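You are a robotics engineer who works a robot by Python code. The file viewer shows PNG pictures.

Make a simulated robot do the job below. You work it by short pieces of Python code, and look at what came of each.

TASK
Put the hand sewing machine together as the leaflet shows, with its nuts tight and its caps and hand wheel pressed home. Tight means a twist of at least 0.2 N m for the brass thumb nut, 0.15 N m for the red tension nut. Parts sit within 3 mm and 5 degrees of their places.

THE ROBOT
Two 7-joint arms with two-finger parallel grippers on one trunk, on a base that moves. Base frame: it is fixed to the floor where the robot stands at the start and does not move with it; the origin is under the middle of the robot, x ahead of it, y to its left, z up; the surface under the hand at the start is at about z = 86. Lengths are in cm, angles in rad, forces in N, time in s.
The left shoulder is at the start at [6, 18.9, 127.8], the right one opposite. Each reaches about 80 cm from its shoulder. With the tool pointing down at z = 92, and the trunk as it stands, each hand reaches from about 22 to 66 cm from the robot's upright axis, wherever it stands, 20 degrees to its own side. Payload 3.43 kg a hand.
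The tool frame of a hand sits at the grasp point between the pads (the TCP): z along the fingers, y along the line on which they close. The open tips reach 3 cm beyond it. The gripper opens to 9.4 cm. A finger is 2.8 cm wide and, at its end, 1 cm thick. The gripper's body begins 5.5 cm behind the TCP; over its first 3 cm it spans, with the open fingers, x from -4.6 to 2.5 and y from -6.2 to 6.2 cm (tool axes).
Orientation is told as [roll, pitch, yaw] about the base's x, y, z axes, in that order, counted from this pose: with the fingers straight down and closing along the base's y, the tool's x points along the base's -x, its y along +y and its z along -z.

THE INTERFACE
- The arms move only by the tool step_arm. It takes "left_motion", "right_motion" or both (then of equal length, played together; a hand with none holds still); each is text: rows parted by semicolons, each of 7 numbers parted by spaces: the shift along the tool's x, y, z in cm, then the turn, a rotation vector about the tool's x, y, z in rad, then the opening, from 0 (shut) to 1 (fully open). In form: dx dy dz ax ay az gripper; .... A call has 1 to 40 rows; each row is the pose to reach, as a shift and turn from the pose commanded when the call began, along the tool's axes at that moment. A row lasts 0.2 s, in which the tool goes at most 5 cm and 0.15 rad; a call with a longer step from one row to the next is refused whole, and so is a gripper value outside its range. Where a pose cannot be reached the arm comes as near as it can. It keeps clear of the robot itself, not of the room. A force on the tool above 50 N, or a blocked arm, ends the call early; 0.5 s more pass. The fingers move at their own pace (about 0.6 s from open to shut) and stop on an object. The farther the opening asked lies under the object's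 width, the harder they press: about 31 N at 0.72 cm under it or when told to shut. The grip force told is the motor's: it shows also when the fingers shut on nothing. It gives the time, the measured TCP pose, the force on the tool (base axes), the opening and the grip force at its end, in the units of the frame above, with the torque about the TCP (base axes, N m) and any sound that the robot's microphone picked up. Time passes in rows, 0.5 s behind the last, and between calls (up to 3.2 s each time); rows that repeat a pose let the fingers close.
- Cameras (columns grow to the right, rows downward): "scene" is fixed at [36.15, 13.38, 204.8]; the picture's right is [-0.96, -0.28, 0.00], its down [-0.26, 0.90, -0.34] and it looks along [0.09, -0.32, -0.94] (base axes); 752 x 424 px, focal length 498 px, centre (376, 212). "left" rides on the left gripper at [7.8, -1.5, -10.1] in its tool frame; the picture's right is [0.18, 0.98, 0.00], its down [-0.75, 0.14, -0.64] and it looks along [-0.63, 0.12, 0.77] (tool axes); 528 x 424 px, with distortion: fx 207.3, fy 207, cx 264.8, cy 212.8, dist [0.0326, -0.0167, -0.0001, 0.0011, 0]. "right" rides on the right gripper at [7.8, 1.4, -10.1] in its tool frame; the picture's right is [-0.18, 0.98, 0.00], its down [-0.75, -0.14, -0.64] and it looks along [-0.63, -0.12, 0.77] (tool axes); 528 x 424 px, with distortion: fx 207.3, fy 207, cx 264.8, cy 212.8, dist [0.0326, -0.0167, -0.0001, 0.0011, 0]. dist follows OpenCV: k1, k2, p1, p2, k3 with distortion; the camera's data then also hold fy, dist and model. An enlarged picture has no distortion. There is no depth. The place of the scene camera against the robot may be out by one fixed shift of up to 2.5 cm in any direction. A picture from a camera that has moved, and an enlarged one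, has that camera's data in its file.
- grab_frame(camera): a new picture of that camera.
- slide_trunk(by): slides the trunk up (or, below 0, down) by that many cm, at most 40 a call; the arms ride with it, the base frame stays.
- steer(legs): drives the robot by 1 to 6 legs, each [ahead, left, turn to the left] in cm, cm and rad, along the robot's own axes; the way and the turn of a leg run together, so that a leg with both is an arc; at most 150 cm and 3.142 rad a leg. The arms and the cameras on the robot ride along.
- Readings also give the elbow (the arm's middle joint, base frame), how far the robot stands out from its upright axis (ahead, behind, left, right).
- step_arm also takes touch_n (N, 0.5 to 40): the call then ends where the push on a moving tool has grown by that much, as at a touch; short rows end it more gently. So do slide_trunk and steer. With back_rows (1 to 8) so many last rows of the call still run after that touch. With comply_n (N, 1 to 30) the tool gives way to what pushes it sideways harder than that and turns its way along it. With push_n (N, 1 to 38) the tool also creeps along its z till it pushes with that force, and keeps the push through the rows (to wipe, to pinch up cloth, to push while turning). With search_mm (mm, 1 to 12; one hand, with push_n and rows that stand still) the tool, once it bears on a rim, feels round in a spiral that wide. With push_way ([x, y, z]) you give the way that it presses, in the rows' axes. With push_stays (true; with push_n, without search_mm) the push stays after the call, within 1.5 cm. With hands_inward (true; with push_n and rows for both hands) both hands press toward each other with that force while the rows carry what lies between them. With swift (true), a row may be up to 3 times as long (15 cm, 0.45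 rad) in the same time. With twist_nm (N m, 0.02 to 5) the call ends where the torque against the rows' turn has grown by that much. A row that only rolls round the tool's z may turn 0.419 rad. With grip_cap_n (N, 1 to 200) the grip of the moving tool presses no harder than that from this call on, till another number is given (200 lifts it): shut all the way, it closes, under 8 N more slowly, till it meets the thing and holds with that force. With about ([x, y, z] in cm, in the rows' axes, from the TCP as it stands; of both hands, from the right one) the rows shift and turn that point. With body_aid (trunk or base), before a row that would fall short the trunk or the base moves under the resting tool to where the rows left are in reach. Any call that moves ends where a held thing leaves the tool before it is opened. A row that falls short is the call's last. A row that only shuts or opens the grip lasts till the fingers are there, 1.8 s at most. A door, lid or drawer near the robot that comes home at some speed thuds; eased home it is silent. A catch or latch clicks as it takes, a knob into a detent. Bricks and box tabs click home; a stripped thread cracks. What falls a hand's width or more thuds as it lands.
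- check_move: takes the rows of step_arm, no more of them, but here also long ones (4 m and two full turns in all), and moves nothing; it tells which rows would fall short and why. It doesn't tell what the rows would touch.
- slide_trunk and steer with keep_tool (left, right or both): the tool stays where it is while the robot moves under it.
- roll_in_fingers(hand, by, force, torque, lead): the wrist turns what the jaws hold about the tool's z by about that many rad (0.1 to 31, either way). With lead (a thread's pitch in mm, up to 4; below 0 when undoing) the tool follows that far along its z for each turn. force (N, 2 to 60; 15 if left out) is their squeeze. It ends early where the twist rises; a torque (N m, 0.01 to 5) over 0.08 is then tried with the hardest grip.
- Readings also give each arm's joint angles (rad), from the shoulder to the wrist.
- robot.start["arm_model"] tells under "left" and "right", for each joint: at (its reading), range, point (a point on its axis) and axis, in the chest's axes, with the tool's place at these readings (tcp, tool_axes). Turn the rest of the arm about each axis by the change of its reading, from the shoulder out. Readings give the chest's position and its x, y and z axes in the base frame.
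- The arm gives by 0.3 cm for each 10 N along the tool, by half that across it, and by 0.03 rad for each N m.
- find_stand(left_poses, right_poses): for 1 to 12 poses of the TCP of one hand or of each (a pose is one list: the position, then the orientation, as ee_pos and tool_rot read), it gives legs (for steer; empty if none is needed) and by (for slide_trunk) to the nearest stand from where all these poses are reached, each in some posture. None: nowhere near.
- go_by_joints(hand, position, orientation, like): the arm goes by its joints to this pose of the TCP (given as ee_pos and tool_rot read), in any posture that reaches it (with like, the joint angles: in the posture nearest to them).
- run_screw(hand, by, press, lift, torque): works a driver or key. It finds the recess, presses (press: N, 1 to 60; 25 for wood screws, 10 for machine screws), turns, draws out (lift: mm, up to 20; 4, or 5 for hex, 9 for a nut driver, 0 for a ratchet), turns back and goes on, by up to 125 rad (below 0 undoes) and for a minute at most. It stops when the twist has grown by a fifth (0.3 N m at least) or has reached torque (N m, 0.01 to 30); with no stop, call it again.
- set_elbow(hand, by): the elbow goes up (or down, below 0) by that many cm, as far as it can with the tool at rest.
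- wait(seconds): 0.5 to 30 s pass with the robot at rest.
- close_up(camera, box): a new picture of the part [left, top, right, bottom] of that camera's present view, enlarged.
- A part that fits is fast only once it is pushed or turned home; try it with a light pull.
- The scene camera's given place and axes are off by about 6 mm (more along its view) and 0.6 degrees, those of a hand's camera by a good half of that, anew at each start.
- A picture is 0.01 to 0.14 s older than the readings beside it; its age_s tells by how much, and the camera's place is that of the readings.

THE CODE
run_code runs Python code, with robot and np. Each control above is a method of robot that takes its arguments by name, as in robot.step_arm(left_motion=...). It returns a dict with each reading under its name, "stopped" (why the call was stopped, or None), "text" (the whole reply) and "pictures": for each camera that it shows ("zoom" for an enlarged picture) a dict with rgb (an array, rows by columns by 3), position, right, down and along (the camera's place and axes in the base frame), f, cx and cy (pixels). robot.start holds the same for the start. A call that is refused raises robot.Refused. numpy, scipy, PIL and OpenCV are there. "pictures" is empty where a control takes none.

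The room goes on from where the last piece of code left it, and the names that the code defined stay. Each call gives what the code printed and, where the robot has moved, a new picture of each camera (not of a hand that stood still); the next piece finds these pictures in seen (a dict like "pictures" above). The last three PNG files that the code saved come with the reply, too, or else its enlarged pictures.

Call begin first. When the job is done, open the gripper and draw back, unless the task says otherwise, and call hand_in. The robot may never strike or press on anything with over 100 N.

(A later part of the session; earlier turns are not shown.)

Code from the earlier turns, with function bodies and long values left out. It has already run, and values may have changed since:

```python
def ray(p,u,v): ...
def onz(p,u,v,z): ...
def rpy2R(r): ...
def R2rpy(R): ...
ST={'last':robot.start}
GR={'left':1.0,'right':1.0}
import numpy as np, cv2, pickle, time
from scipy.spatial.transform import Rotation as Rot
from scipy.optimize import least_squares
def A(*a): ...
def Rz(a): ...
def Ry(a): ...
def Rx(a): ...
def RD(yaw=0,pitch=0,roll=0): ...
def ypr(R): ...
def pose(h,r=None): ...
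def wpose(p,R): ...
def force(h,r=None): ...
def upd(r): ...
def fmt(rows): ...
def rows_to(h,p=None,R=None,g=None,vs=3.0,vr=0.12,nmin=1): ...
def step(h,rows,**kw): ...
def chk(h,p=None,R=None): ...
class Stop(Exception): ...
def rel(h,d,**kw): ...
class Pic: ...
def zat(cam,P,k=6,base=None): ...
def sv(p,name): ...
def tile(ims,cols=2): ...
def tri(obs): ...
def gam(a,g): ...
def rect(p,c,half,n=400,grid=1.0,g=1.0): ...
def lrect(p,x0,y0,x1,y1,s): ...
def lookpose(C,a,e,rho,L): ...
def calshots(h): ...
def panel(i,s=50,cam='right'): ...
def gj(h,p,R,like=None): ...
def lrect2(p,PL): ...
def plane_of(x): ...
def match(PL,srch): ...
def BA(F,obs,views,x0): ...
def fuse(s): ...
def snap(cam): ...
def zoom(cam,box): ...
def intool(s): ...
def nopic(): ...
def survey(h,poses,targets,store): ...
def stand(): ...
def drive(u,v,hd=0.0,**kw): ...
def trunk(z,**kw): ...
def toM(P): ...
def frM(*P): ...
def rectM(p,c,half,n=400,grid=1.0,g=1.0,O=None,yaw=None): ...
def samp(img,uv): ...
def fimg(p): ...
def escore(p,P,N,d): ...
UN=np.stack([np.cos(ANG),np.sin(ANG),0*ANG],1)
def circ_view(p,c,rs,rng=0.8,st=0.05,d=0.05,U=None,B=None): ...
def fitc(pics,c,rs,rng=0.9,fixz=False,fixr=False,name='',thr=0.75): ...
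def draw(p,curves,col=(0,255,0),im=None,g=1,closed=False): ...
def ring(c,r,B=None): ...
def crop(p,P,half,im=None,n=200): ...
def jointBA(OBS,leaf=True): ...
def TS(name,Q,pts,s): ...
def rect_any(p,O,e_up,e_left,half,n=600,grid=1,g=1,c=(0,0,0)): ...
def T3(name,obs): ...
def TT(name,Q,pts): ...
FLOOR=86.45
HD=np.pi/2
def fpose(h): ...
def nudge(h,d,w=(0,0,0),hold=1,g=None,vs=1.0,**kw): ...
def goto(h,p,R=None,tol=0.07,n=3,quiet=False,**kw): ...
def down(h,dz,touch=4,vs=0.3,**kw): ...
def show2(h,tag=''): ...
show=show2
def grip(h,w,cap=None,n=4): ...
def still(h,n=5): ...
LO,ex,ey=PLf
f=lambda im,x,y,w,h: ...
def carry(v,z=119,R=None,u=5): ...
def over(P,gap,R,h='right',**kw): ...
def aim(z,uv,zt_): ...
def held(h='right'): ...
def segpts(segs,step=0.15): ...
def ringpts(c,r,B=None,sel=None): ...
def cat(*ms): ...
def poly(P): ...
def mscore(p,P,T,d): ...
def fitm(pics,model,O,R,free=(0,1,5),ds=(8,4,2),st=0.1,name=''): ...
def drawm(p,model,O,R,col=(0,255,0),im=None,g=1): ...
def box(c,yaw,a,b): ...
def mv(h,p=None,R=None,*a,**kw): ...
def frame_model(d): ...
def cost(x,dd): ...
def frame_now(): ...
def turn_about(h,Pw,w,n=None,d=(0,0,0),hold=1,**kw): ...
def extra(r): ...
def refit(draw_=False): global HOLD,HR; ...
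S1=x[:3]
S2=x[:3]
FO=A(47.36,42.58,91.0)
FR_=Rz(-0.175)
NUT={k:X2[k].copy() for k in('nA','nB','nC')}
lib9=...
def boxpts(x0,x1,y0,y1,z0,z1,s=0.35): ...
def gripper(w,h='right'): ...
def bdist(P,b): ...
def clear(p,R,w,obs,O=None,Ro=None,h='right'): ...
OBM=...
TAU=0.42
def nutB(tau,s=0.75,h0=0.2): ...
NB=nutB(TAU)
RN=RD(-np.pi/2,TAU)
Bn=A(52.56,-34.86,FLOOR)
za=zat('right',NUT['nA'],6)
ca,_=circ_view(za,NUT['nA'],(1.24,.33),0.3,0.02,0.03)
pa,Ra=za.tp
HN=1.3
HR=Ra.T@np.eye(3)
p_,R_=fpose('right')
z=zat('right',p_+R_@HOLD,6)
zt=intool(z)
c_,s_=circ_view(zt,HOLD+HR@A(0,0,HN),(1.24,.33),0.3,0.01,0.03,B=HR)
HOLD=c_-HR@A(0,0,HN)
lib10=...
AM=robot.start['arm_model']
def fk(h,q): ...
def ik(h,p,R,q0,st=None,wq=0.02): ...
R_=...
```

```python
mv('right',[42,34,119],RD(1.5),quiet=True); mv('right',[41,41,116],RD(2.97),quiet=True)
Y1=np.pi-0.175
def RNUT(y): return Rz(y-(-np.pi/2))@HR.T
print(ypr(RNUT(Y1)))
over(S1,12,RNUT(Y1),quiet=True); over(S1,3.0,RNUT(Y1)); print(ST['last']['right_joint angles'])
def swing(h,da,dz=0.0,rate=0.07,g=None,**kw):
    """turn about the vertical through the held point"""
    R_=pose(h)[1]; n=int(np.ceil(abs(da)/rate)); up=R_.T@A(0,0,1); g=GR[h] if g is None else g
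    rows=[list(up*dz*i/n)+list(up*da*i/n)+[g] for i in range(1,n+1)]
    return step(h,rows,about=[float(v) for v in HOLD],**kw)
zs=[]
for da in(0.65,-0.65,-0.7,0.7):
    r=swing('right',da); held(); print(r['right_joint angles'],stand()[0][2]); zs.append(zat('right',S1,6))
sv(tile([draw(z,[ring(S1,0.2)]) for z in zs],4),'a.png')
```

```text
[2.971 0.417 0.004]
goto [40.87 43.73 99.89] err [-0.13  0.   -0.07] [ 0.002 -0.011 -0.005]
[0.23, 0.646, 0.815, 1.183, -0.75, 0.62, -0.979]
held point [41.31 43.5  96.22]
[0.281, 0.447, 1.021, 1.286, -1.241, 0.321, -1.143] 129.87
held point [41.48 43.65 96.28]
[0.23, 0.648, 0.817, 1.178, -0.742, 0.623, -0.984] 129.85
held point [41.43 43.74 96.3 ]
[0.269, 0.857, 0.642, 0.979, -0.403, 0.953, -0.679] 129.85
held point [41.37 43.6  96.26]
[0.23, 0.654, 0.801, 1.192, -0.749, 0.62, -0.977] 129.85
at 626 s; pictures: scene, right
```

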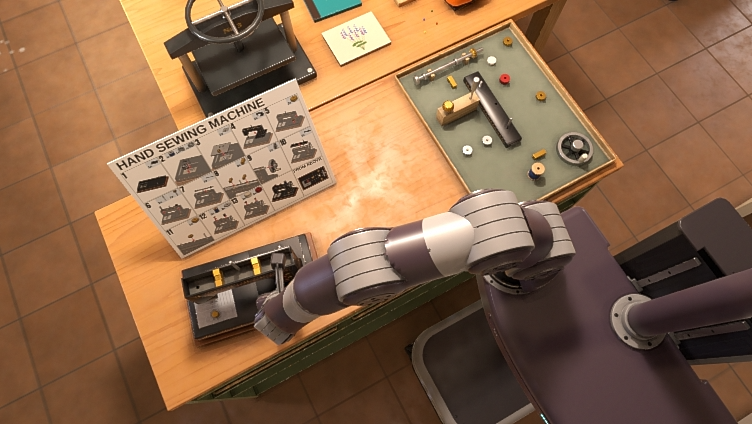

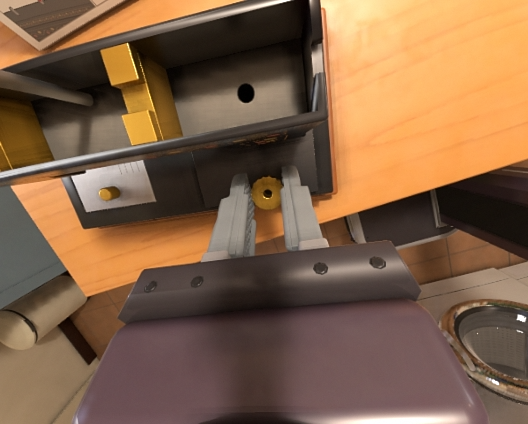

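```python
swing('right',0.66)
over(S1,0.35,RNUT(Y1+0.66),vs=0.5,tol=0.05)
def nutview(S,name='a.png'):
    z=zat('right',S,6); zt=intool(z); p_,R_=z.tp
    c_,s_=circ_view(zt,HOLD+HR@A(0,0,HN),(1.24,.33),0.3,0.01,0.03,B=HR); print('nut top in tool shift',(HR.T@(c_-HOLD)-A(0,0,HN)).round(2),round(float(s_),2))
    im=draw(z,[ring(S,0.2)],g=0.7); im=draw(zt,[ring(HOLD,.33,HR)],(255,0,0),im)
    sv(tile([crop(z,S,1.8,im,400),crop(z,S,1.8,gam(z.rgb,0.6),400)]),name); return z
z=nutview(S1)
```

```text
goto [40.93 43.36 97.23] err [-0.11 -0.05 -0.05] [ 0.     0.002 -0.001]
nut top in tool shift [0.01 0.03 0.  ] 0.53
at 631 s; pictures: scene, right, a.png
```

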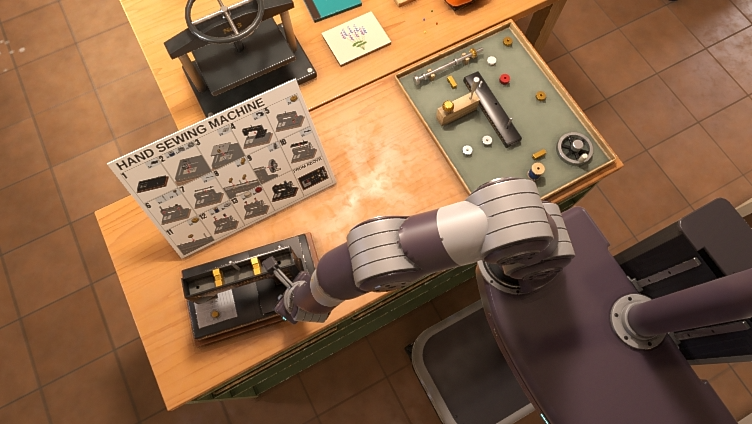

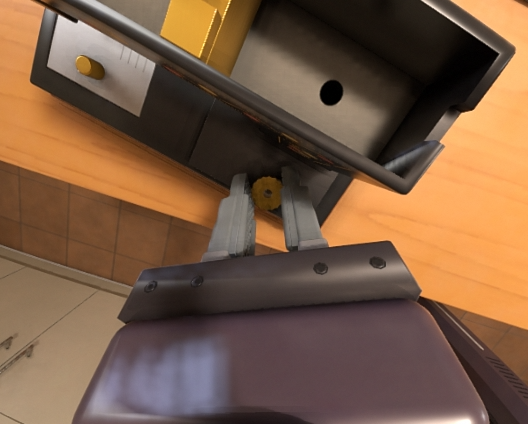

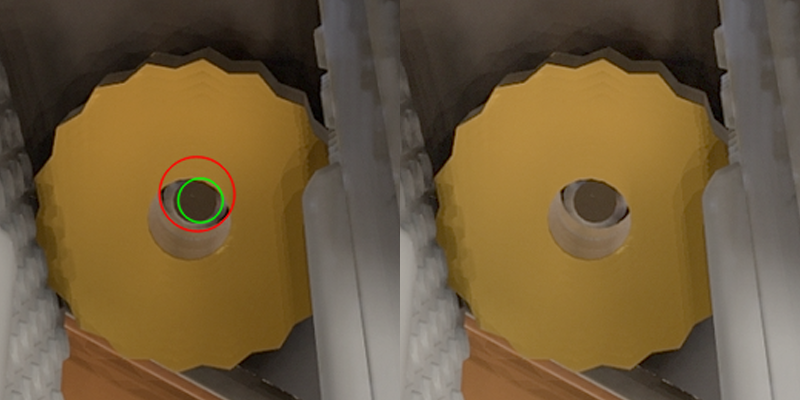

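```python
nudge('right',[-0.10,-0.04,0]); held()
st=down('right',1.9,touch=4,vs=0.06); held()
z=nutview(S1)
```

```text
held point [41.45 43.61 93.54]
   > stopped in row 24 (right hand): touch
 R [40.85 43.37 95.71] ypr [-2.651  0.418  0.005] w 2.42 gf 16.9 F [ 0.1  0.2 -1.7] M [-0.02  0.04 -0.01] STOPPED
held point [41.41 43.65 92.22]
nut top in tool shift [ 0.02 -0.03  0.  ] 0.59
at 637 s; pictures: scene, right, a.png
```

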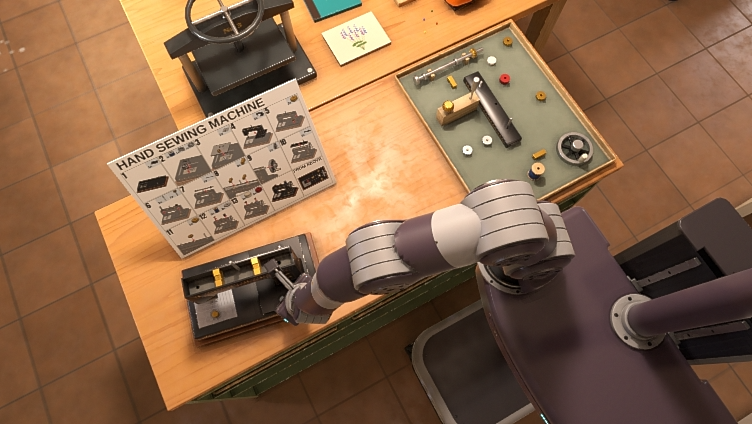

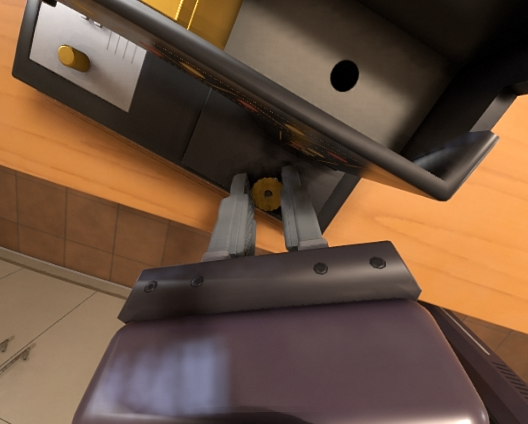

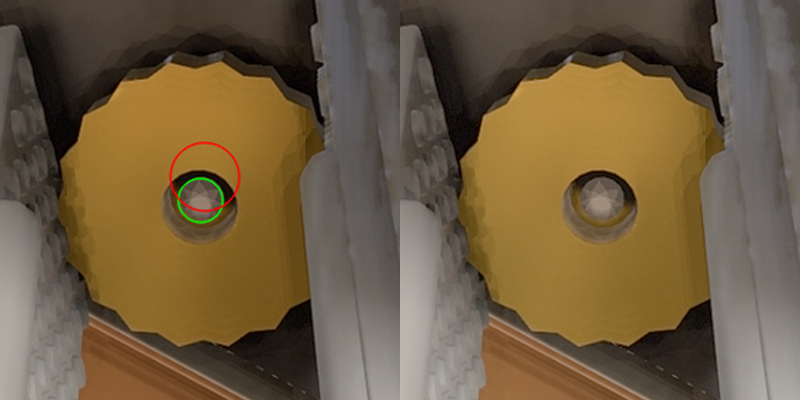

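```python
def axis_torque(F,M,h='right'):
    p_,R_=pose(h); r=-(R_@HOLD)/100; return (M+np.cross(r,F))[2]
def feel(n=4,h='right'):
    F,M=still(h,n); print('   F',F.round(1),'Tz %.3f'%axis_torque(F,M,h)); return F,axis_torque(F,M,h)
feel()
nudge('right',[0,0,-0.12],vs=0.04); feel()
for i in range(3):
    r=swing('right',-0.42,dz=-0.02,rate=0.05,twist_nm=0.25); feel(); held()
    if r['stopped']: break
z=nutview(S1)
```

```text
F [ 0.9 -0.1 -1.4] Tz 0.043
   F [0.8 0.6 3. ] Tz -0.001
   F [2.9 1.1 5.1] Tz -0.036
held point [41.43 43.63 92.21]
   F [ 1.3 -0.1  5. ] Tz 0.027
held point [41.4  43.54 92.2 ]
   F [ 0.2 -2.7  5.3] Tz -0.008
held point [41.41 43.53 92.19]
nut top in tool shift [ 0.02 -0.02  0.  ] 0.63
at 649 s; pictures: scene, right, a.png
```

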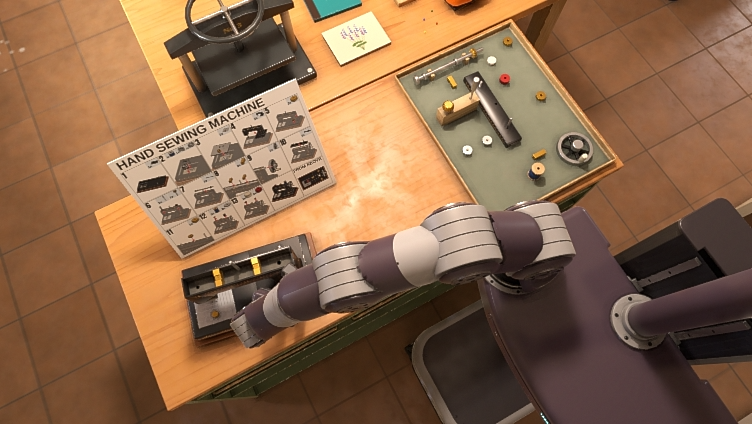

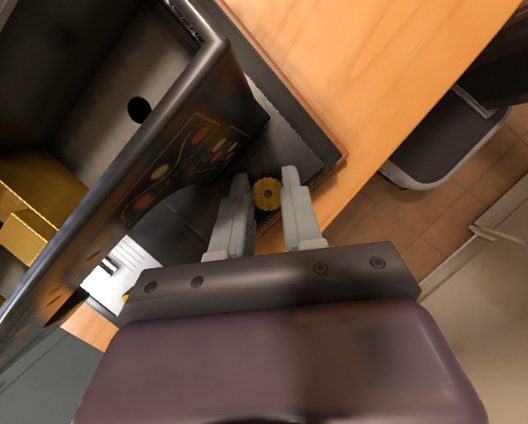

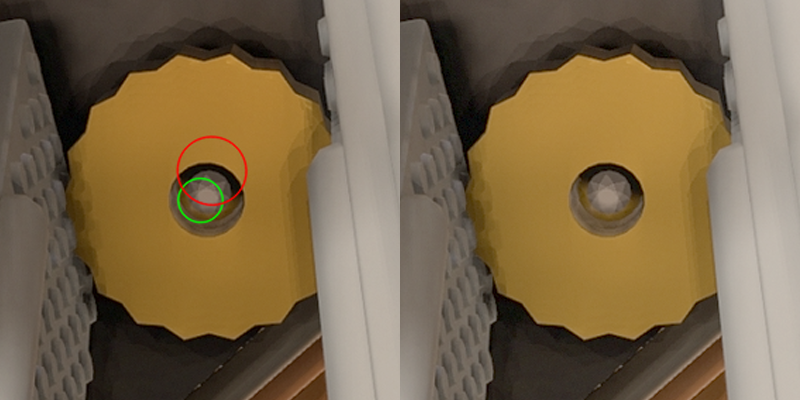

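```python
def nut_seen(S,ztop,r=1.24,h='right'):
    z=zat(h,[S[0],S[1],ztop],6); p_,R_=z.tp
    c_,s_=circ_view(z,[S[0],S[1],ztop],(r,.33),0.35,0.025,0.03)
    def cost(x): return -np.mean([escore(z,A(*x)+UN*rr,UN,0.025).mean() for rr in (r,)])
    return c_,s_,z
def recentre(S,zb,R,ztop,r=1.24,tol=0.07):
    for k in range(3):
        c_,s_,z=nut_seen(S,ztop,r); p_,R_=z.tp
        if s_<0.3: c_=A(S)
        e=A(c_[0],c_[1],zb)-(p_+R_@HOLD); w=Rot.from_matrix(R@R_.T).as_rotvec()
        if np.abs(e[:2]).max()<tol and abs(e[2])<0.1 and np.linalg.norm(w)<0.03: break
        if np.linalg.norm(e)>0.8 or np.linalg.norm(w)>0.6: raise Stop('nut far off %s %s'%(e,w))
        rr=nudge('right',e*0.9)
        if rr['stopped']: raise Stop('recentre')
    return c_,s_,z
def yaw_now(): return ypr(pose('right')[1])[0]
def wrap(a): return (a+np.pi)%(2*np.pi)-np.pi
def stroke(S,zb,ztop,Y,a0,a1,cap,tw,rate=0.07,r=1.24,dz=-0.03,wo=3.3):
    step('right',[[0,0,0,0,0,0,wo/9.4]]*2)
    rr=swing('right',wrap(Y+a0-yaw_now()),rate=0.12)
    if rr['stopped']: raise Stop('back swing')
    c_,s_,z=recentre(S,zb,pose('right')[1],ztop,r)
    step('right',[[0,0,0,0,0,0,0]]*2,grip_cap_n=cap); w=ST['last']['right_gripper_width']; y0=yaw_now()
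    rr=swing('right',a1-a0,dz=dz,rate=rate,twist_nm=tw); st=rr['stopped']; turned=wrap(yaw_now()-y0)
    F,M=still('right',3); print('nut',c_[:2].round(2),'s %.2f w %.2f turned %.2f'%(s_,w,turned),'F',F.round(1),'Tz %.2f'%axis_torque(F,M),'STOP' if st else '')
    return st,z,turned
ZS=[]; tot=1.26
for i in range(6):
    st,z,t_=stroke(S1,91.95,93.45-0.02*i,Y1,0.66,-0.6,20,0.2); ZS.append(z); tot-=t_
    if st: break
print(tot); sv(tile([crop(z,S1,1.8,gam(z.rgb,0.6),260) for z in ZS],6),'a.png')
```

```text
nut [41.35 43.55] s 0.68 w 2.43 turned -1.27 F [-2.2  1.  -0.4] Tz 0.01 
nut [41.35 43.6 ] s 0.67 w 2.41 turned -1.26 F [-2.7  1.5  1.6] Tz -0.00 
nut [41.35 43.57] s 0.66 w 2.37 turned -1.26 F [-1.1 -0.7 -0.3] Tz -0.01 
nut [41.4  43.55] s 0.68 w 2.42 turned -1.26 F [ 0.5 -2.   3.7] Tz 0.01 
nut [41.32 43.6 ] s 0.67 w 2.42 turned -1.26 F [-2.7  2.6 -0.1] Tz 0.00 
nut [41.35 43.6 ] s 0.67 w 2.41 turned -1.26 F [1.1 0.2 1.5] Tz -0.05 
8.831999999999999
at 707 s; pictures: scene, a.png
```

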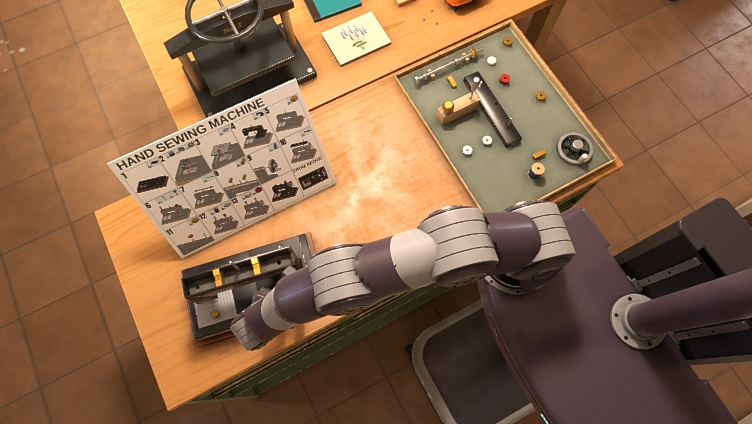

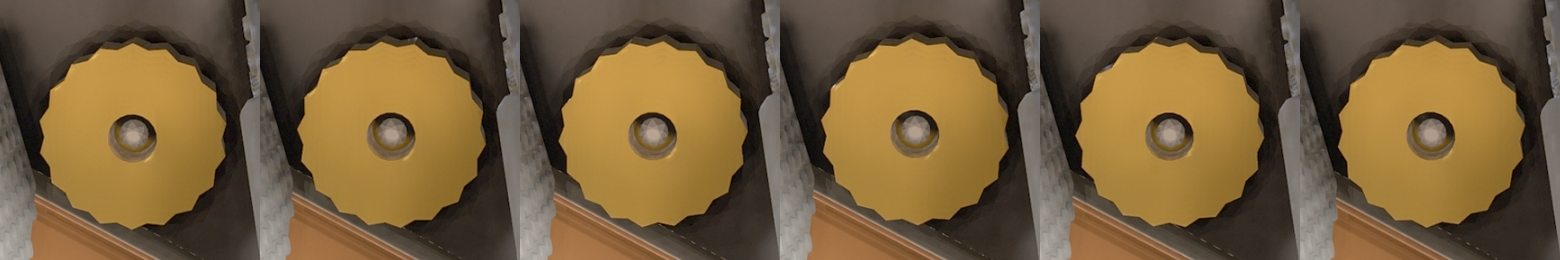

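```python
for i in range(6,18):
    st,z,t_=stroke(S1,91.9,max(93.05,93.45-0.025*i),Y1,0.66,-0.6,20,0.2); ZS.append(z); tot-=t_
    if st: break
print(tot); sv(tile([crop(z,S1,0.8,gam(z.rgb,0.6),200) for z in ZS[::2]+[ZS[-1]]],5),'a.png')
```

```text
nut [41.32 43.57] s 0.64 w 2.43 turned -1.26 F [1.  0.2 3. ] Tz -0.04 
nut [41.4  43.67] s 0.66 w 2.42 turned -1.26 F [3.3 2.1 2.4] Tz 0.00 
nut [41.27 43.57] s 0.69 w 2.40 turned -1.26 F [-1.1 -2.1  1. ] Tz 0.02 
nut [41.27 43.6 ] s 0.67 w 2.42 turned -1.26 F [-0.3 -1.9  1.1] Tz -0.02 
nut [41.37 43.62] s 0.67 w 2.42 turned -1.25 F [-1.  -2.6  1.5] Tz -0.00 
nut [41.37 43.6 ] s 0.66 w 2.40 turned -1.26 F [ 0.4 -1.9  2.2] Tz 0.02 
nut [41.35 43.6 ] s 0.66 w 2.41 turned -1.26 F [ 1.1 -1.1  2.3] Tz -0.02 
nut [41.35 43.5 ] s 0.65 w 2.42 turned -1.27 F [2.3 0.7 2.4] Tz -0.04 
nut [41.35 43.6 ] s 0.65 w 2.39 turned -1.26 F [-1.  -2.3 -0.3] Tz 0.04 
nut [41.3 43.6] s 0.69 w 2.42 turned -1.26 F [-0.8 -1.7  1.4] Tz -0.03 
nut [41.27 43.6 ] s 0.63 w 2.39 turned -1.26 F [0.6 0.1 2.3] Tz -0.02 
nut [41.25 43.47] s 0.65 w 2.42 turned -1.26 F [-1.8  1.   1.4] Tz 0.02 
23.945999999999994
at 821 s; pictures: scene, a.png
```

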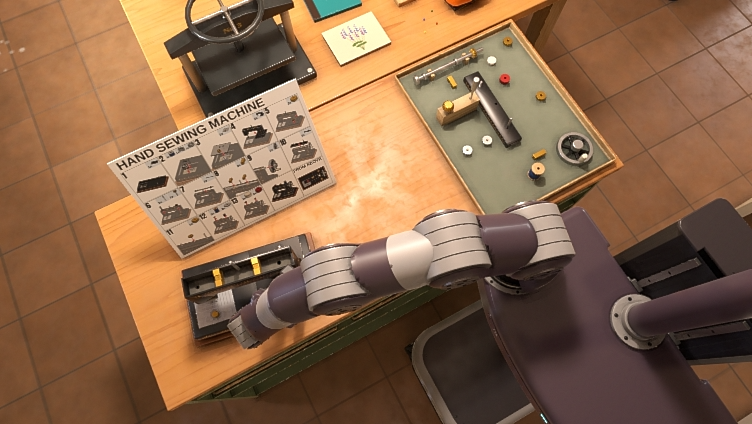

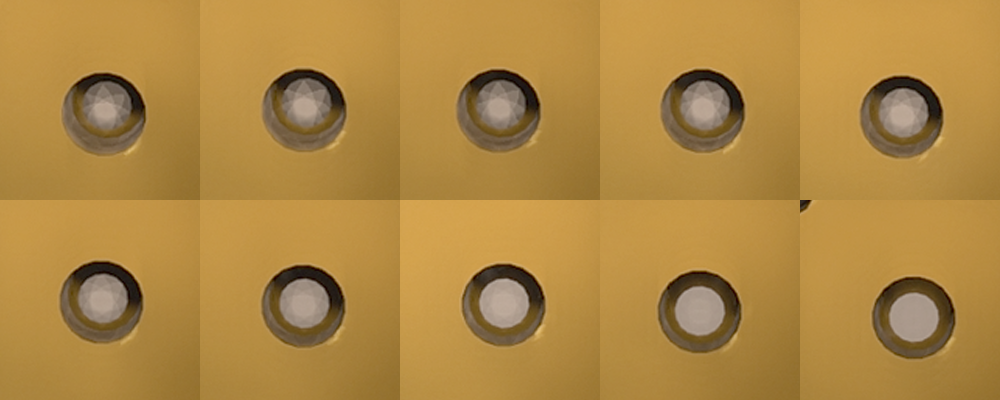

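```python
for i in range(14):
    st,z,t_=stroke(S1,91.87,93.12,Y1,0.66,-0.6,20,0.2); ZS.append(z); tot-=t_
    if st: print(st); break
print(tot); sv(tile([crop(z,S1,0.8,gam(z.rgb,0.6),200) for z in ZS[17::2]+[ZS[-1]]],5),'a.png')
```

```text
nut [41.32 43.6 ] s 0.70 w 2.42 turned -1.26 F [ 0.1 -3.6  2. ] Tz 0.04 
nut [41.42 43.55] s 0.70 w 2.42 turned -1.26 F [-2.3 -2.2  1.1] Tz -0.02 
   > stopped in row 5 (right hand): the torque grew by the amount asked; the commanded pose is now the measured one
nut [41.4  43.57] s 0.68 w 2.48 turned -0.29 F [ 0.7 -1.4  0.5] Tz -0.05 STOP
stopped in row 5 (right hand): the torque grew by the amount asked; the commanded pose is now the measured one
26.752999999999993
at 850 s; pictures: scene, right, a.png
```

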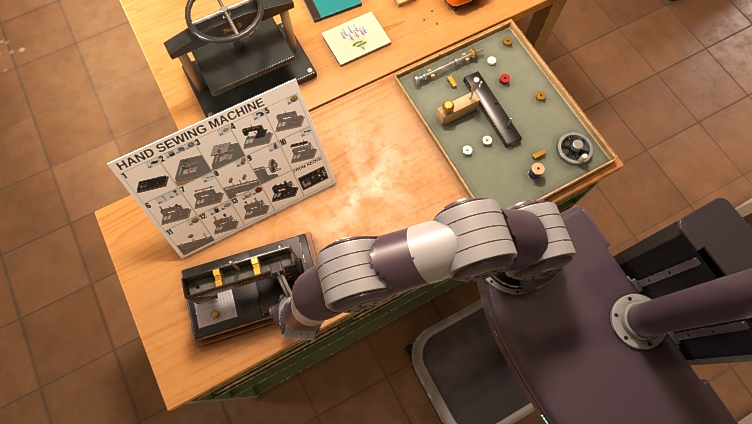

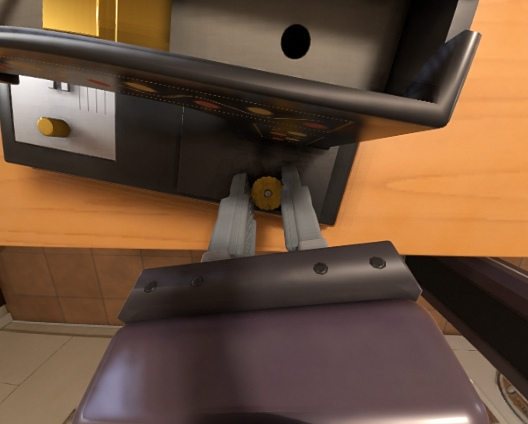

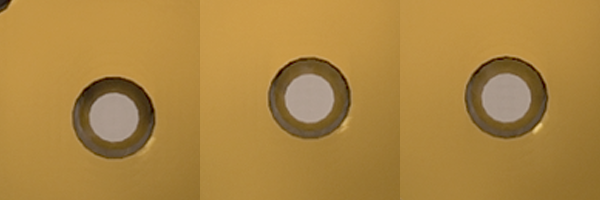

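```python
def flute_phase(z,c,r=1.27,n=18):
    a=np.arange(720)*2*np.pi/720; U=np.stack([np.cos(a),np.sin(a),0*a],1)
    v=samp(fimg(z),z.proj(A(c)+U*r)).sum(1); v=v-v.mean(); s=np.fft.rfft(v); k=n or 12+np.abs(s[12:30]).argmax(); return -np.angle(s[k])/k,k
def tighten(target,stepa=0.025,nmax=16,S=None,ztop=None):
    y0=yaw_now()
    for i in range(nmax):
        r=swing('right',-stepa,rate=stepa/2); F,M=still('right',7); T=axis_torque(F,M)
        print('   turned %.3f'%wrap(yaw_now()-y0),'Tz %.3f'%T,'F',F.round(1),'w',ST['last']['right_gripper_width'])
        if T>=target: break
    return T
step('right',[[0,0,0,0,0,0,0]]*3,grip_cap_n=200); feel(7)
z0=zat('right',S1,6)
T=tighten(0.31)
z1=zat('right',S1,6)
sv(tile([rect(z,[41.37,43.59,93.1],1.8,400,0,0.6) for z in(z0,z1)]),'a.png')
```

```text
F [ 0.2 -0.6 -0.6] Tz 0.045
   turned -0.023 Tz 0.098 F [ 0.9 -1.  -0.5] w 2.41
   turned -0.048 Tz 0.071 F [ 2.1 -0.1  1.9] w 2.41
   turned -0.069 Tz 0.084 F [ 0.9 -0.5 -0.2] w 2.41
   turned -0.097 Tz 0.048 F [0.6 0.2 0.4] w 2.41
   turned -0.121 Tz 0.096 F [ 0.8 -0.9  0.5] w 2.41
   turned -0.142 Tz 0.078 F [0.6 0.3 0.3] w 2.41
   turned -0.171 Tz 0.077 F [-0.6 -0.9  0. ] w 2.41
   turned -0.198 Tz 0.055 F [ 0.4 -0.8 -0.4] w 2.41
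   turned -0.218 Tz 0.088 F [-0.4  0.3 -0.8] w 2.41
   turned -0.250 Tz 0.086 F [-0.1 -0.9  0.4] w 2.41
   turned -0.267 Tz 0.082 F [2.2 0.7 1.6] w 2.41
   turned -0.296 Tz 0.070 F [ 1.  -0.3  2.1] w 2.41
   turned -0.318 Tz 0.067 F [1.5 0.1 2.6] w 2.41
   turned -0.349 Tz 0.079 F [ 0.2  0.1 -0.8] w 2.41
   turned -0.369 Tz 0.083 F [-0.6 -0.3 -0.7] w 2.41
   turned -0.397 Tz 0.102 F [ 1.6 -0.8 -0.2] w 2.41
at 886 s; pictures: scene, right, a.png
```

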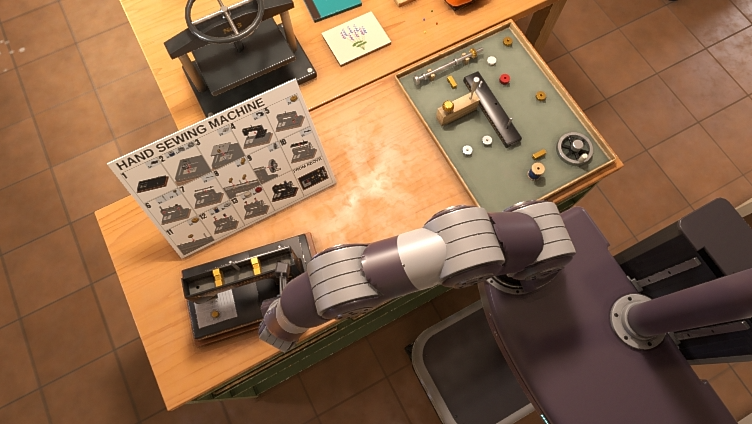

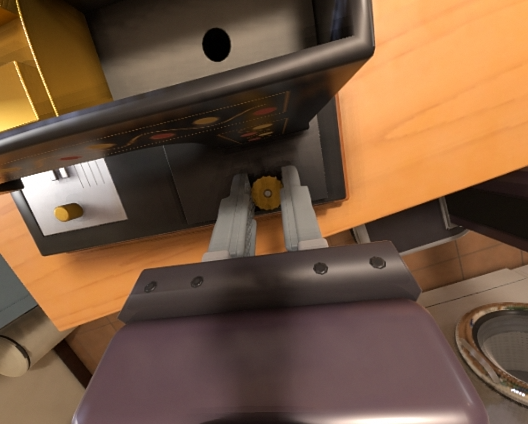

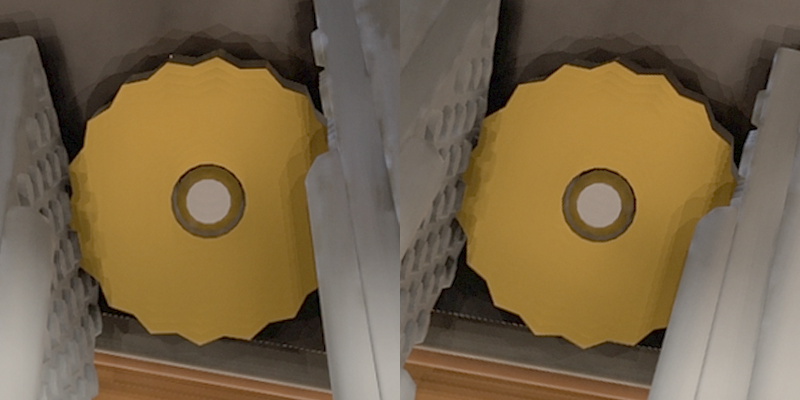

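```python
T=tighten(0.31,stepa=0.07,nmax=8); print(wrap(yaw_now()-Y1))
z2=zat('right',S1,6)
sv(tile([rect(z,[41.37,43.59,93.1],1.8,400,0,0.6) for z in(z1,z2)]),'a.png')
```

```text
turned -0.069 Tz 0.078 F [ 0.7 -1.5 -0.1] w 2.41
   turned -0.137 Tz 0.088 F [ 0.7 -1.5  0.6] w 2.41
   turned -0.207 Tz 0.100 F [0.  0.  0.6] w 2.41
   turned -0.277 Tz 0.067 F [-1.4  3.  -0.8] w 2.41
   turned -0.346 Tz 0.070 F [ 1.   0.9 -0.2] w 2.41
   turned -0.420 Tz 0.152 F [ 0.4 -0.7 -0.3] w 2.41
   turned -0.484 Tz 0.093 F [ 0.2 -0.8 -0.5] w 2.42
   turned -0.554 Tz 0.071 F [ 1.8 -0.2  1.6] w 2.42
-0.5835926535897933
at 903 s; pictures: scene, right, a.png
```

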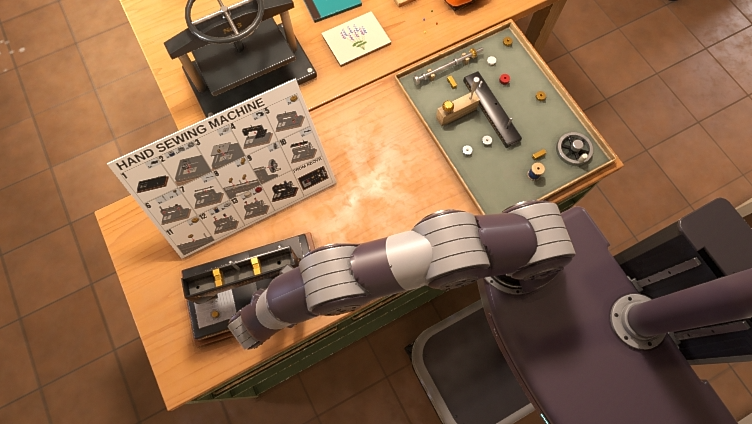

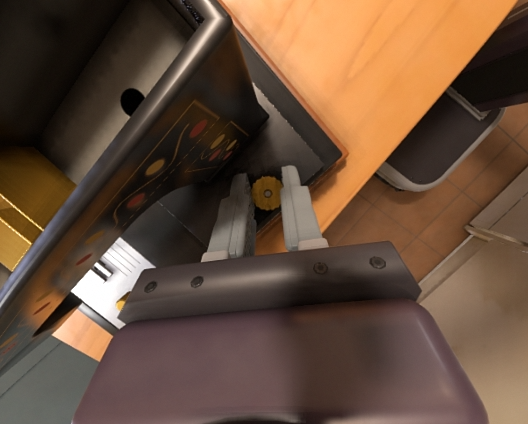

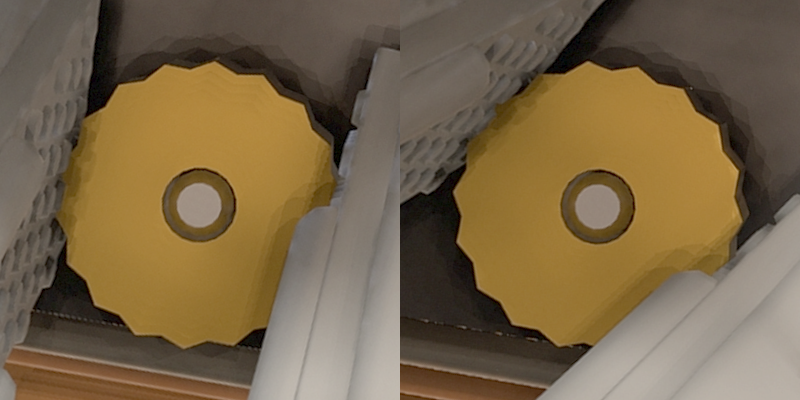

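```python
step('right',[[0,0,0,0,0,0,3.3/9.4]]*2); feel(8)
for i in range(3):
    st,z,t_=stroke(S1,91.87,93.1,Y1,0.66,-0.6,200,0.26,rate=0.035); ZS.append(z); tot-=t_
    if st: print(st); break
feel(8)
nopic()
```

```text
F [ 1.   0.  -0.3] Tz -0.016
   > stopped in row 2 (right hand): the torque grew by the amount asked; the commanded pose is now the measured one
nut [41.4  43.55] s 0.70 w 2.43 turned -0.00 F [ 0.9 -0.7  1.6] Tz 0.07 STOP
stopped in row 2 (right hand): the torque grew by the amount asked; the commanded pose is now the measured one
   F [ 0.6 -0.8  1.2] Tz 0.087
at 913 s; pictures: scene, right, n.png
```

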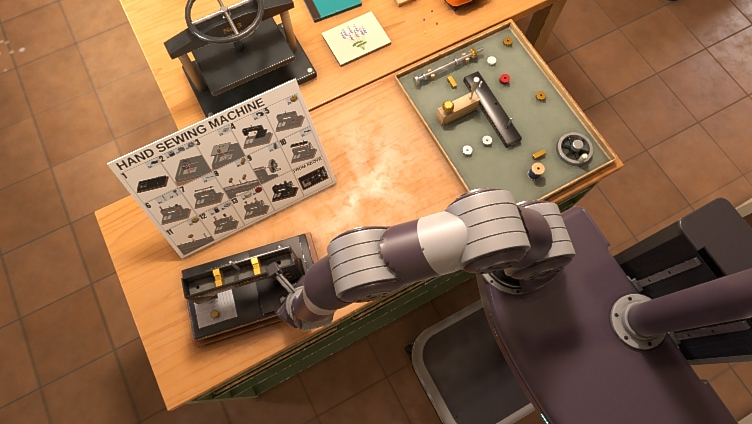

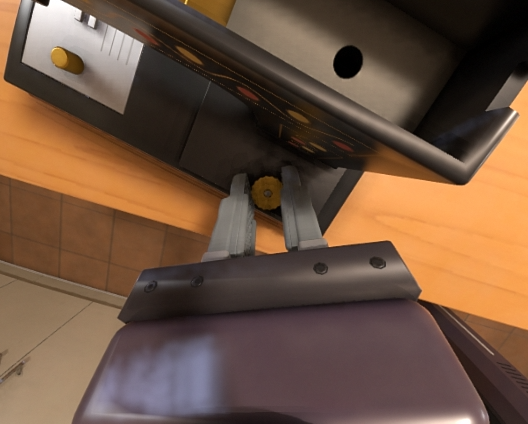

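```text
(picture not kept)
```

```python
zA=zat('right',S1,6); y0=yaw_now()
for i in range(12):
    r=swing('right',-0.004,rate=0.004); T1=axis_torque(*force('right')); F,M=still('right',5)
    print('cmd %.3f turned %.3f'%(-0.004*(i+1),wrap(yaw_now()-y0)),'Tz end %.3f mean %.3f'%(T1,axis_torque(F,M)),'M',M.round(2),'F',F.round(1))
zB=zat('right',S1,6)
print([flute_phase(z,nut_seen.__defaults__ and circ_view(z,[41.37,43.59,93.1],(1.24,.33),0.3,0.01,0.03)[0]) for z in(zA,zB)])
nopic()
```

```text
cmd -0.004 turned -0.008 Tz end 0.152 mean 0.108 M [0.1 0.  0.1] F [ 0.5 -0.9  0.4]
cmd -0.008 turned -0.007 Tz end 0.112 mean 0.122 M [0.09 0.01 0.11] F [ 1.1 -1.3  0.1]
cmd -0.012 turned -0.014 Tz end 0.279 mean 0.096 M [0.06 0.04 0.09] F [ 0.6 -0.6 -0.2]
cmd -0.016 turned -0.021 Tz end 0.249 mean 0.129 M [0.1  0.03 0.11] F [-0.2 -2.8  0.7]
cmd -0.020 turned -0.021 Tz end 0.140 mean 0.120 M [0.08 0.05 0.09] F [ 0.5 -4.1  0.7]
cmd -0.024 turned -0.026 Tz end 0.295 mean 0.091 M [-0.04  0.03  0.07] F [-0.2 -3.2  1.1]
cmd -0.028 turned -0.026 Tz end 0.077 mean 0.127 M [0.02 0.04 0.12] F [ 0.6 -0.8  0. ]
cmd -0.032 turned -0.032 Tz end 0.166 mean 0.062 M [0.04 0.06 0.04] F [ 0.3 -3.1  2.1]
cmd -0.036 turned -0.037 Tz end 0.191 mean 0.126 M [0.11 0.07 0.11] F [-1.4 -2.8 -0.4]
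cmd -0.040 turned -0.044 Tz end 0.257 mean 0.077 M [0.05 0.06 0.06] F [-1.2 -2.8  1.1]
cmd -0.044 turned -0.044 Tz end 0.087 mean 0.071 M [0.06 0.06 0.06] F [-0.3 -1.7  0.5]
cmd -0.048 turned -0.050 Tz end 0.155 mean 0.113 M [-0.02  0.01  0.11] F [1.7 0.  1.3]
[(np.float32(0.067010075), 18), (np.float32(0.0027397957), 18)]
at 931 s; pictures: scene, n.png
```

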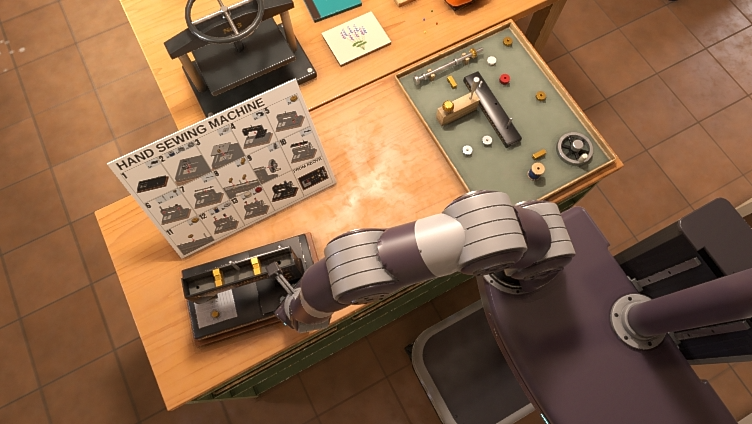

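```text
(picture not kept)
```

```python
for tw in(0.25,0.35):
    y0=yaw_now(); F,T0=feel(5)
    r=swing('right',-0.06,rate=0.01,twist_nm=tw); print(tw,'turned %.3f'%wrap(yaw_now()-y0),'Tz end %.3f'%axis_torque(*force('right')),bool(r['stopped']))
    if not r['stopped']: break
print(r['text'][:400]); nopic()
```

```text
F [1.4 0.3 3. ] Tz 0.121
   > stopped in row 6 (right hand): the torque grew by the amount asked; the commanded pose is now the measured one
0.25 turned -0.043 Tz end 0.123 True
   F [-1.8 -1.1  0.1] Tz 0.134
0.35 turned -0.056 Tz end 0.317 False
time_s: 937.3
left_ee_pos: [15.93, 30.46, 121.89]
left_tool_rot: [-0.002, 0.002, 0.79]
left_ft_force: [0.7, 0.3, -0.9]
left_moment: [0.02, 0.01, -0.01]
left_gripper_width: 9.41
left_grip_force: 0.1
left_joint angles: [-0.12, 0.044, 0.206, 2.161, 0.003, 0.733, 0.129]
left_elbow: [-0.41, 17.96, 160.41]
right_ee_pos: [59.55, 1.1, 95.41]
right_tool_rot: [0.032, 0.437, 2.672]
right_ft_force: [-0.6, -0.
at 937 s; pictures: scene, right, n.png
```

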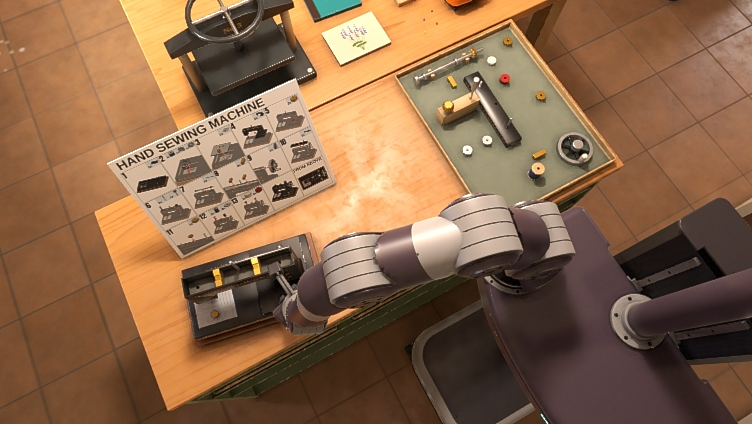

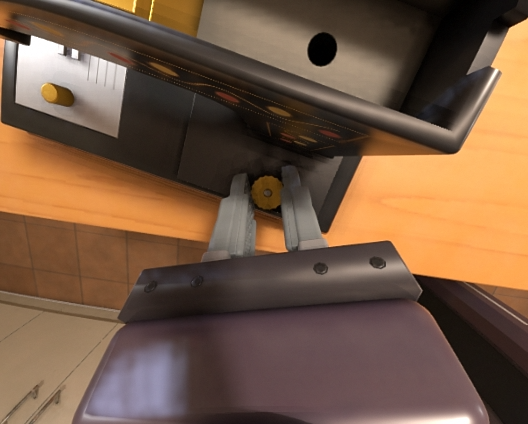

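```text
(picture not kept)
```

```python
step('right',[[0,0,0,0,0,0,3.5/9.4]]*2)
swing('right',wrap(Y1-yaw_now()),rate=0.1); nudge('right',[-1.5,0.3,8],vs=1.5); mv('right',[40,41,116],RD(2.97),quiet=True)
Y2=-0.175
for u,v,zc in((5,-2,130),(5,5,136),(5,12,138),(5,20,140),(5,30,140),(6,10,141)):
    q=A(0.6,0.5,0.3,1.6,0,0.6,1.0); print(u,v,zc)
    for a in(0.66,0,-0.6):
        R_=RD(Y2+a,TAU); q,e,m=ik('right',A(S2[0],S2[1],91.9)-R_@HOLD,R_,q,(A(u,v,zc),HD)); print('  ',a,q.round(2),round(e,2),round(m,2))
nopic()
```

```text
5 -2 130
   0.66 [ 0.73  1.46 -0.22  1.2   0.17  0.96  0.25] 3.13 0.0
   0 [ 0.81  1.48 -0.22  1.19  0.41  0.96  0.66] 0.58 0.0
   -0.6 [ 0.85  1.3  -0.06  1.4   0.71  0.67  0.89] 0.0 0.29
5 5 136
   0.66 [ 0.82  1.6  -0.22  1.17  0.13  0.96  0.17] 0.85 0.0
   0 [ 0.92  1.51 -0.11  1.25  0.42  0.84  0.49] 0.0 0.12
   -0.6 [0.97 1.36 0.01 1.46 0.85 0.56 0.59] 0.0 0.4
5 12 138
   0.66 [ 0.93  1.5  -0.03  1.24  0.08  0.85  0.09] 0.0 0.11
   0 [ 1.05  1.46 -0.03  1.38  0.41  0.71  0.33] 0.0 0.25
   -0.6 [1.12 1.35 0.08 1.54 0.92 0.5  0.34] 0.0 0.46
5 20 140
   0.66 [1.08 1.4  0.16 1.3  0.   0.7  0.  ] 0.0 0.26
   0 [1.22 1.4  0.12 1.41 0.37 0.61 0.19] 0.0 0.35
   -0.6 [1.32 1.31 0.24 1.51 0.89 0.47 0.16] 0.0 0.49
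5 30 140
   0.66 [ 1.31  1.29  0.32  1.38 -0.17  0.57 -0.06] 0.0 0.39
   0 [1.46 1.31 0.27 1.42 0.21 0.56 0.08] 0.0 0.4
   -0.6 [1.59 1.25 0.35 1.48 0.68 0.46 0.09] 0.0 0.5
6 10 141
   0.66 [ 0.88  1.63 -0.06  1.11  0.11  0.88  0.12] 0.0 0.08
   0 [ 1.    1.56 -0.04  1.27  0.44  0.71  0.36] 0.0 0.25
   -0.6 [1.06 1.44 0.09 1.44 0.96 0.5  0.35] 0.0 0.46
at 943 s; pictures: scene, right, n.png
```

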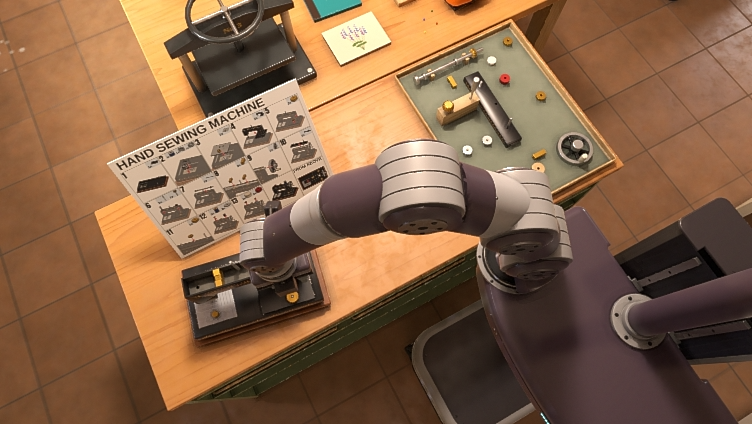

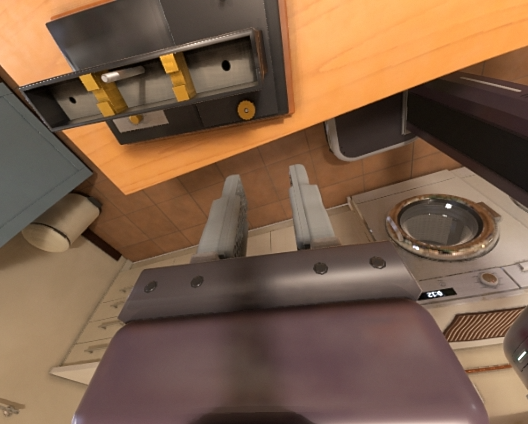

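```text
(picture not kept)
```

```python
mv('right',[44,30,119],RD(1.5),quiet=True)
carry(-60,R=RD(0))
def pick_nut_tilted(k):
    global HOLD,HR
    P=NUT[k].copy(); P[2]=87.75; Bn=A(P[0],P[1],FLOOR); HOLD=NB.copy()
    mv('right',Bn+A(0,-1,16),RD(-np.pi/2),g=3.9/9.4,quiet=True)
    over(Bn,4,RN); z=zat('right',P,5); c_,s_=circ_view(z,P,(1.24,.33),0.3,0.02,0.03); print(c_,s_); Bn[:2]=(Bn[:2]+c_[:2])/2
    over(Bn,0.8,RN,vs=0.6,tol=0.06); down('right',0.8,touch=3,vs=0.1)
    za=zat('right',P,6); ca,_=circ_view(za,P,(1.24,.33),0.3,0.02,0.03); pa,Ra=za.tp
    grip('right',0,cap=20); nudge('right',[0,0,3],vs=0.4); show('right')
    HR=Ra.T.copy(); HOLD=Ra.T@(ca-A(0,0,HN)-pa)
    p_,R_=fpose('right'); z=zat('right',p_+R_@HOLD,6); zt=intool(z)
    c_,s_=circ_view(zt,HOLD+HR@A(0,0,HN),(1.24,.33),0.3,0.01,0.03,B=HR); HOLD=c_-HR@A(0,0,HN); print(HOLD,s_)
    sv(draw(zt,[ring(c_,1.24,HR),ring(HOLD,.33,HR)]),'a.png')
pick_nut_tilted('nB')
```

```text
stand [  4.6 -59.7 129.9] 1.575 
goto [ 60.87 -38.13  93.93] err [0.05 0.03 0.03] [ 0.002 -0.001 -0.001]
[ 60.879 -37.389  87.75 ] 0.6781293
goto [ 60.91 -38.03  90.86] err [-0.01 -0.06 -0.1 ] [-0.    -0.002 -0.001]
 R [ 60.87 -38.1   89.97] ypr [-1.571  0.42  -0.003] w 3.96 gf 0.1 F [-1.1 -0.1 -0.2] M [-0.01  0.04  0.01] 
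grip R [ 60.79 -38.13  90.07] ypr [-1.566  0.417  0.006] w 2.44 gf 18.2 F [0.3 0.9 1.6] M [-0.01 -0.   -0.01] 
 R [ 60.92 -38.05  93.09] ypr [-1.566  0.417  0.006] w 2.44 gf 18.7 F [ 0.8  0.3 -0.3] M [-0.03  0.03  0.  ] 
[-0.857 -0.002  3.537] 0.5809103
at 966 s; pictures: scene, right, left, a.png
```

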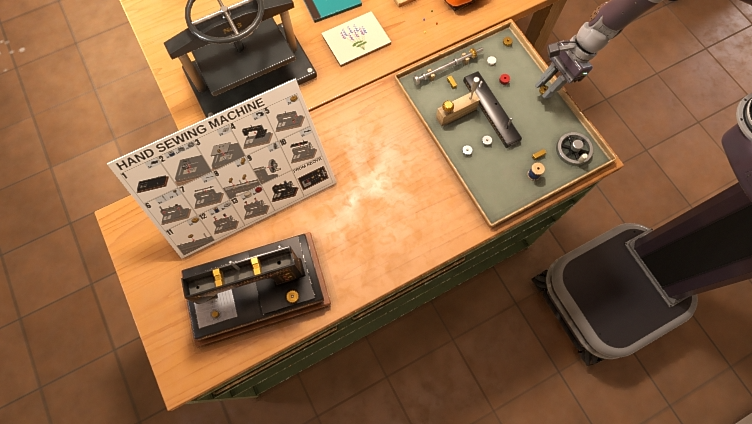

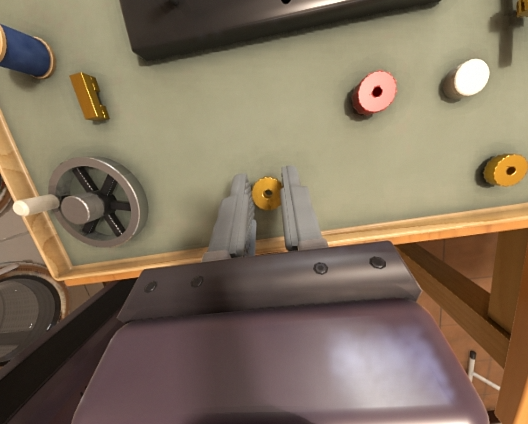

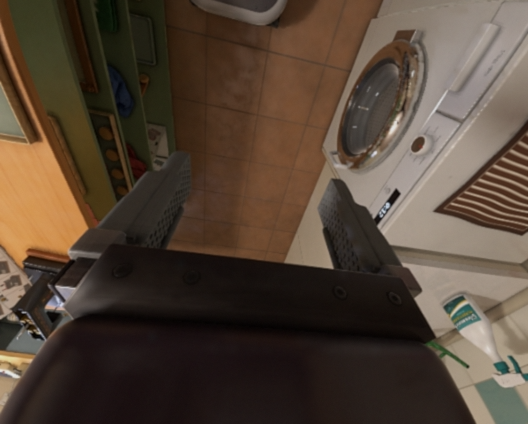

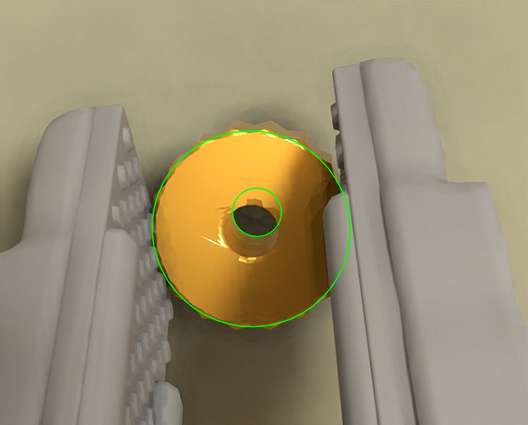

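```python
nL=np.cross(ex,ey); nL*=-np.sign(nL[0])
for a in(-0.66,0,0.66):
    for zb in(91.8,97,104):
        R_=RNUT(Y2+a); p_=A(S2[0],S2[1],zb)-R_@HOLD; c=clear(p_,R_,3.5,OBM,FO,FR_)
        print(a,zb,min(c.items(),key=lambda k:k[1][1] if k[0]!='tips' else 9),'leaflet %.1f'%min(((p_+P@R_.T-LO)@nL).min() for P in gripper(3.5).values()))
nudge('right',[0,0,14],vs=2)
gj('right',[52,-34,119],RD(0),[0.9,0.4,0.1,1.9,0,0.75,0.6])
drive(5,23,HD); trunk(139)
mv('right',[54,42,118],RD(Y2),quiet=True)
over(S2,14,RNUT(Y2),quiet=True); over(S2,3.0,RNUT(Y2)); print(ST['last']['right_joint angles'])
for da in(-0.6,1.26): r=swing('right',da); held(); print(r['right_joint angles'],stand()[0][2])
over(S2,0.35,RNUT(Y2+0.66),vs=0.5,tol=0.05); z=nutview(S2)
```

```text
-0.66 91.8 ('fingers', ('pillar', 0.68)) leaflet 7.9
-0.66 97 ('fingers', ('pillar', 0.68)) leaflet 10.5
-0.66 104 ('fingers', ('pillar', 3.96)) leaflet 14.0
0 91.8 ('fingers', ('pillar', 2.57)) leaflet 8.4
0 97 ('fingers', ('arm', 2.57)) leaflet 11.0
0 104 ('fingers', ('arm', 4.87)) leaflet 14.5
0.66 91.8 ('fingers', ('pillar', 0.66)) leaflet 7.8
0.66 97 ('fingers', ('pillar', 0.66)) leaflet 10.4
0.66 104 ('fingers', ('arm', 3.93)) leaflet 13.9
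 R [ 52.22 -33.95 118.96] ypr [ 0.003  0.004 -0.002] w 2.44 gf 18.5 F [-0.4  0.9 -0.4] M [0.01 0.01 0.  ] 
[0.969, 0.101, 0.511, 1.77, 0.0, 0.766, 0.604]
stand [  5.1  22.8 129.8] 1.577 
trunk 138.9 
goto [53.87 41.43 99.83] err [-0.04  0.04  0.03] [0.005 0.001 0.003]
[1.29, 0.991, 0.62, 1.248, 0.281, 0.684, 0.209]
held point [53.11 41.54 96.26]
[1.396, 0.908, 0.719, 1.328, 0.675, 0.557, 0.307] 139.13
held point [53.16 41.66 96.29]
[1.141, 1.018, 0.592, 1.22, -0.047, 0.731, -0.012] 139.13
goto [53.68 41.78 97.24] err [ 0.08  0.11 -0.04] [-0.008 -0.006 -0.002]
nut top in tool shift [0.01 0.   0.  ] 0.6
at 993 s; pictures: scene, right, left, a.png
```

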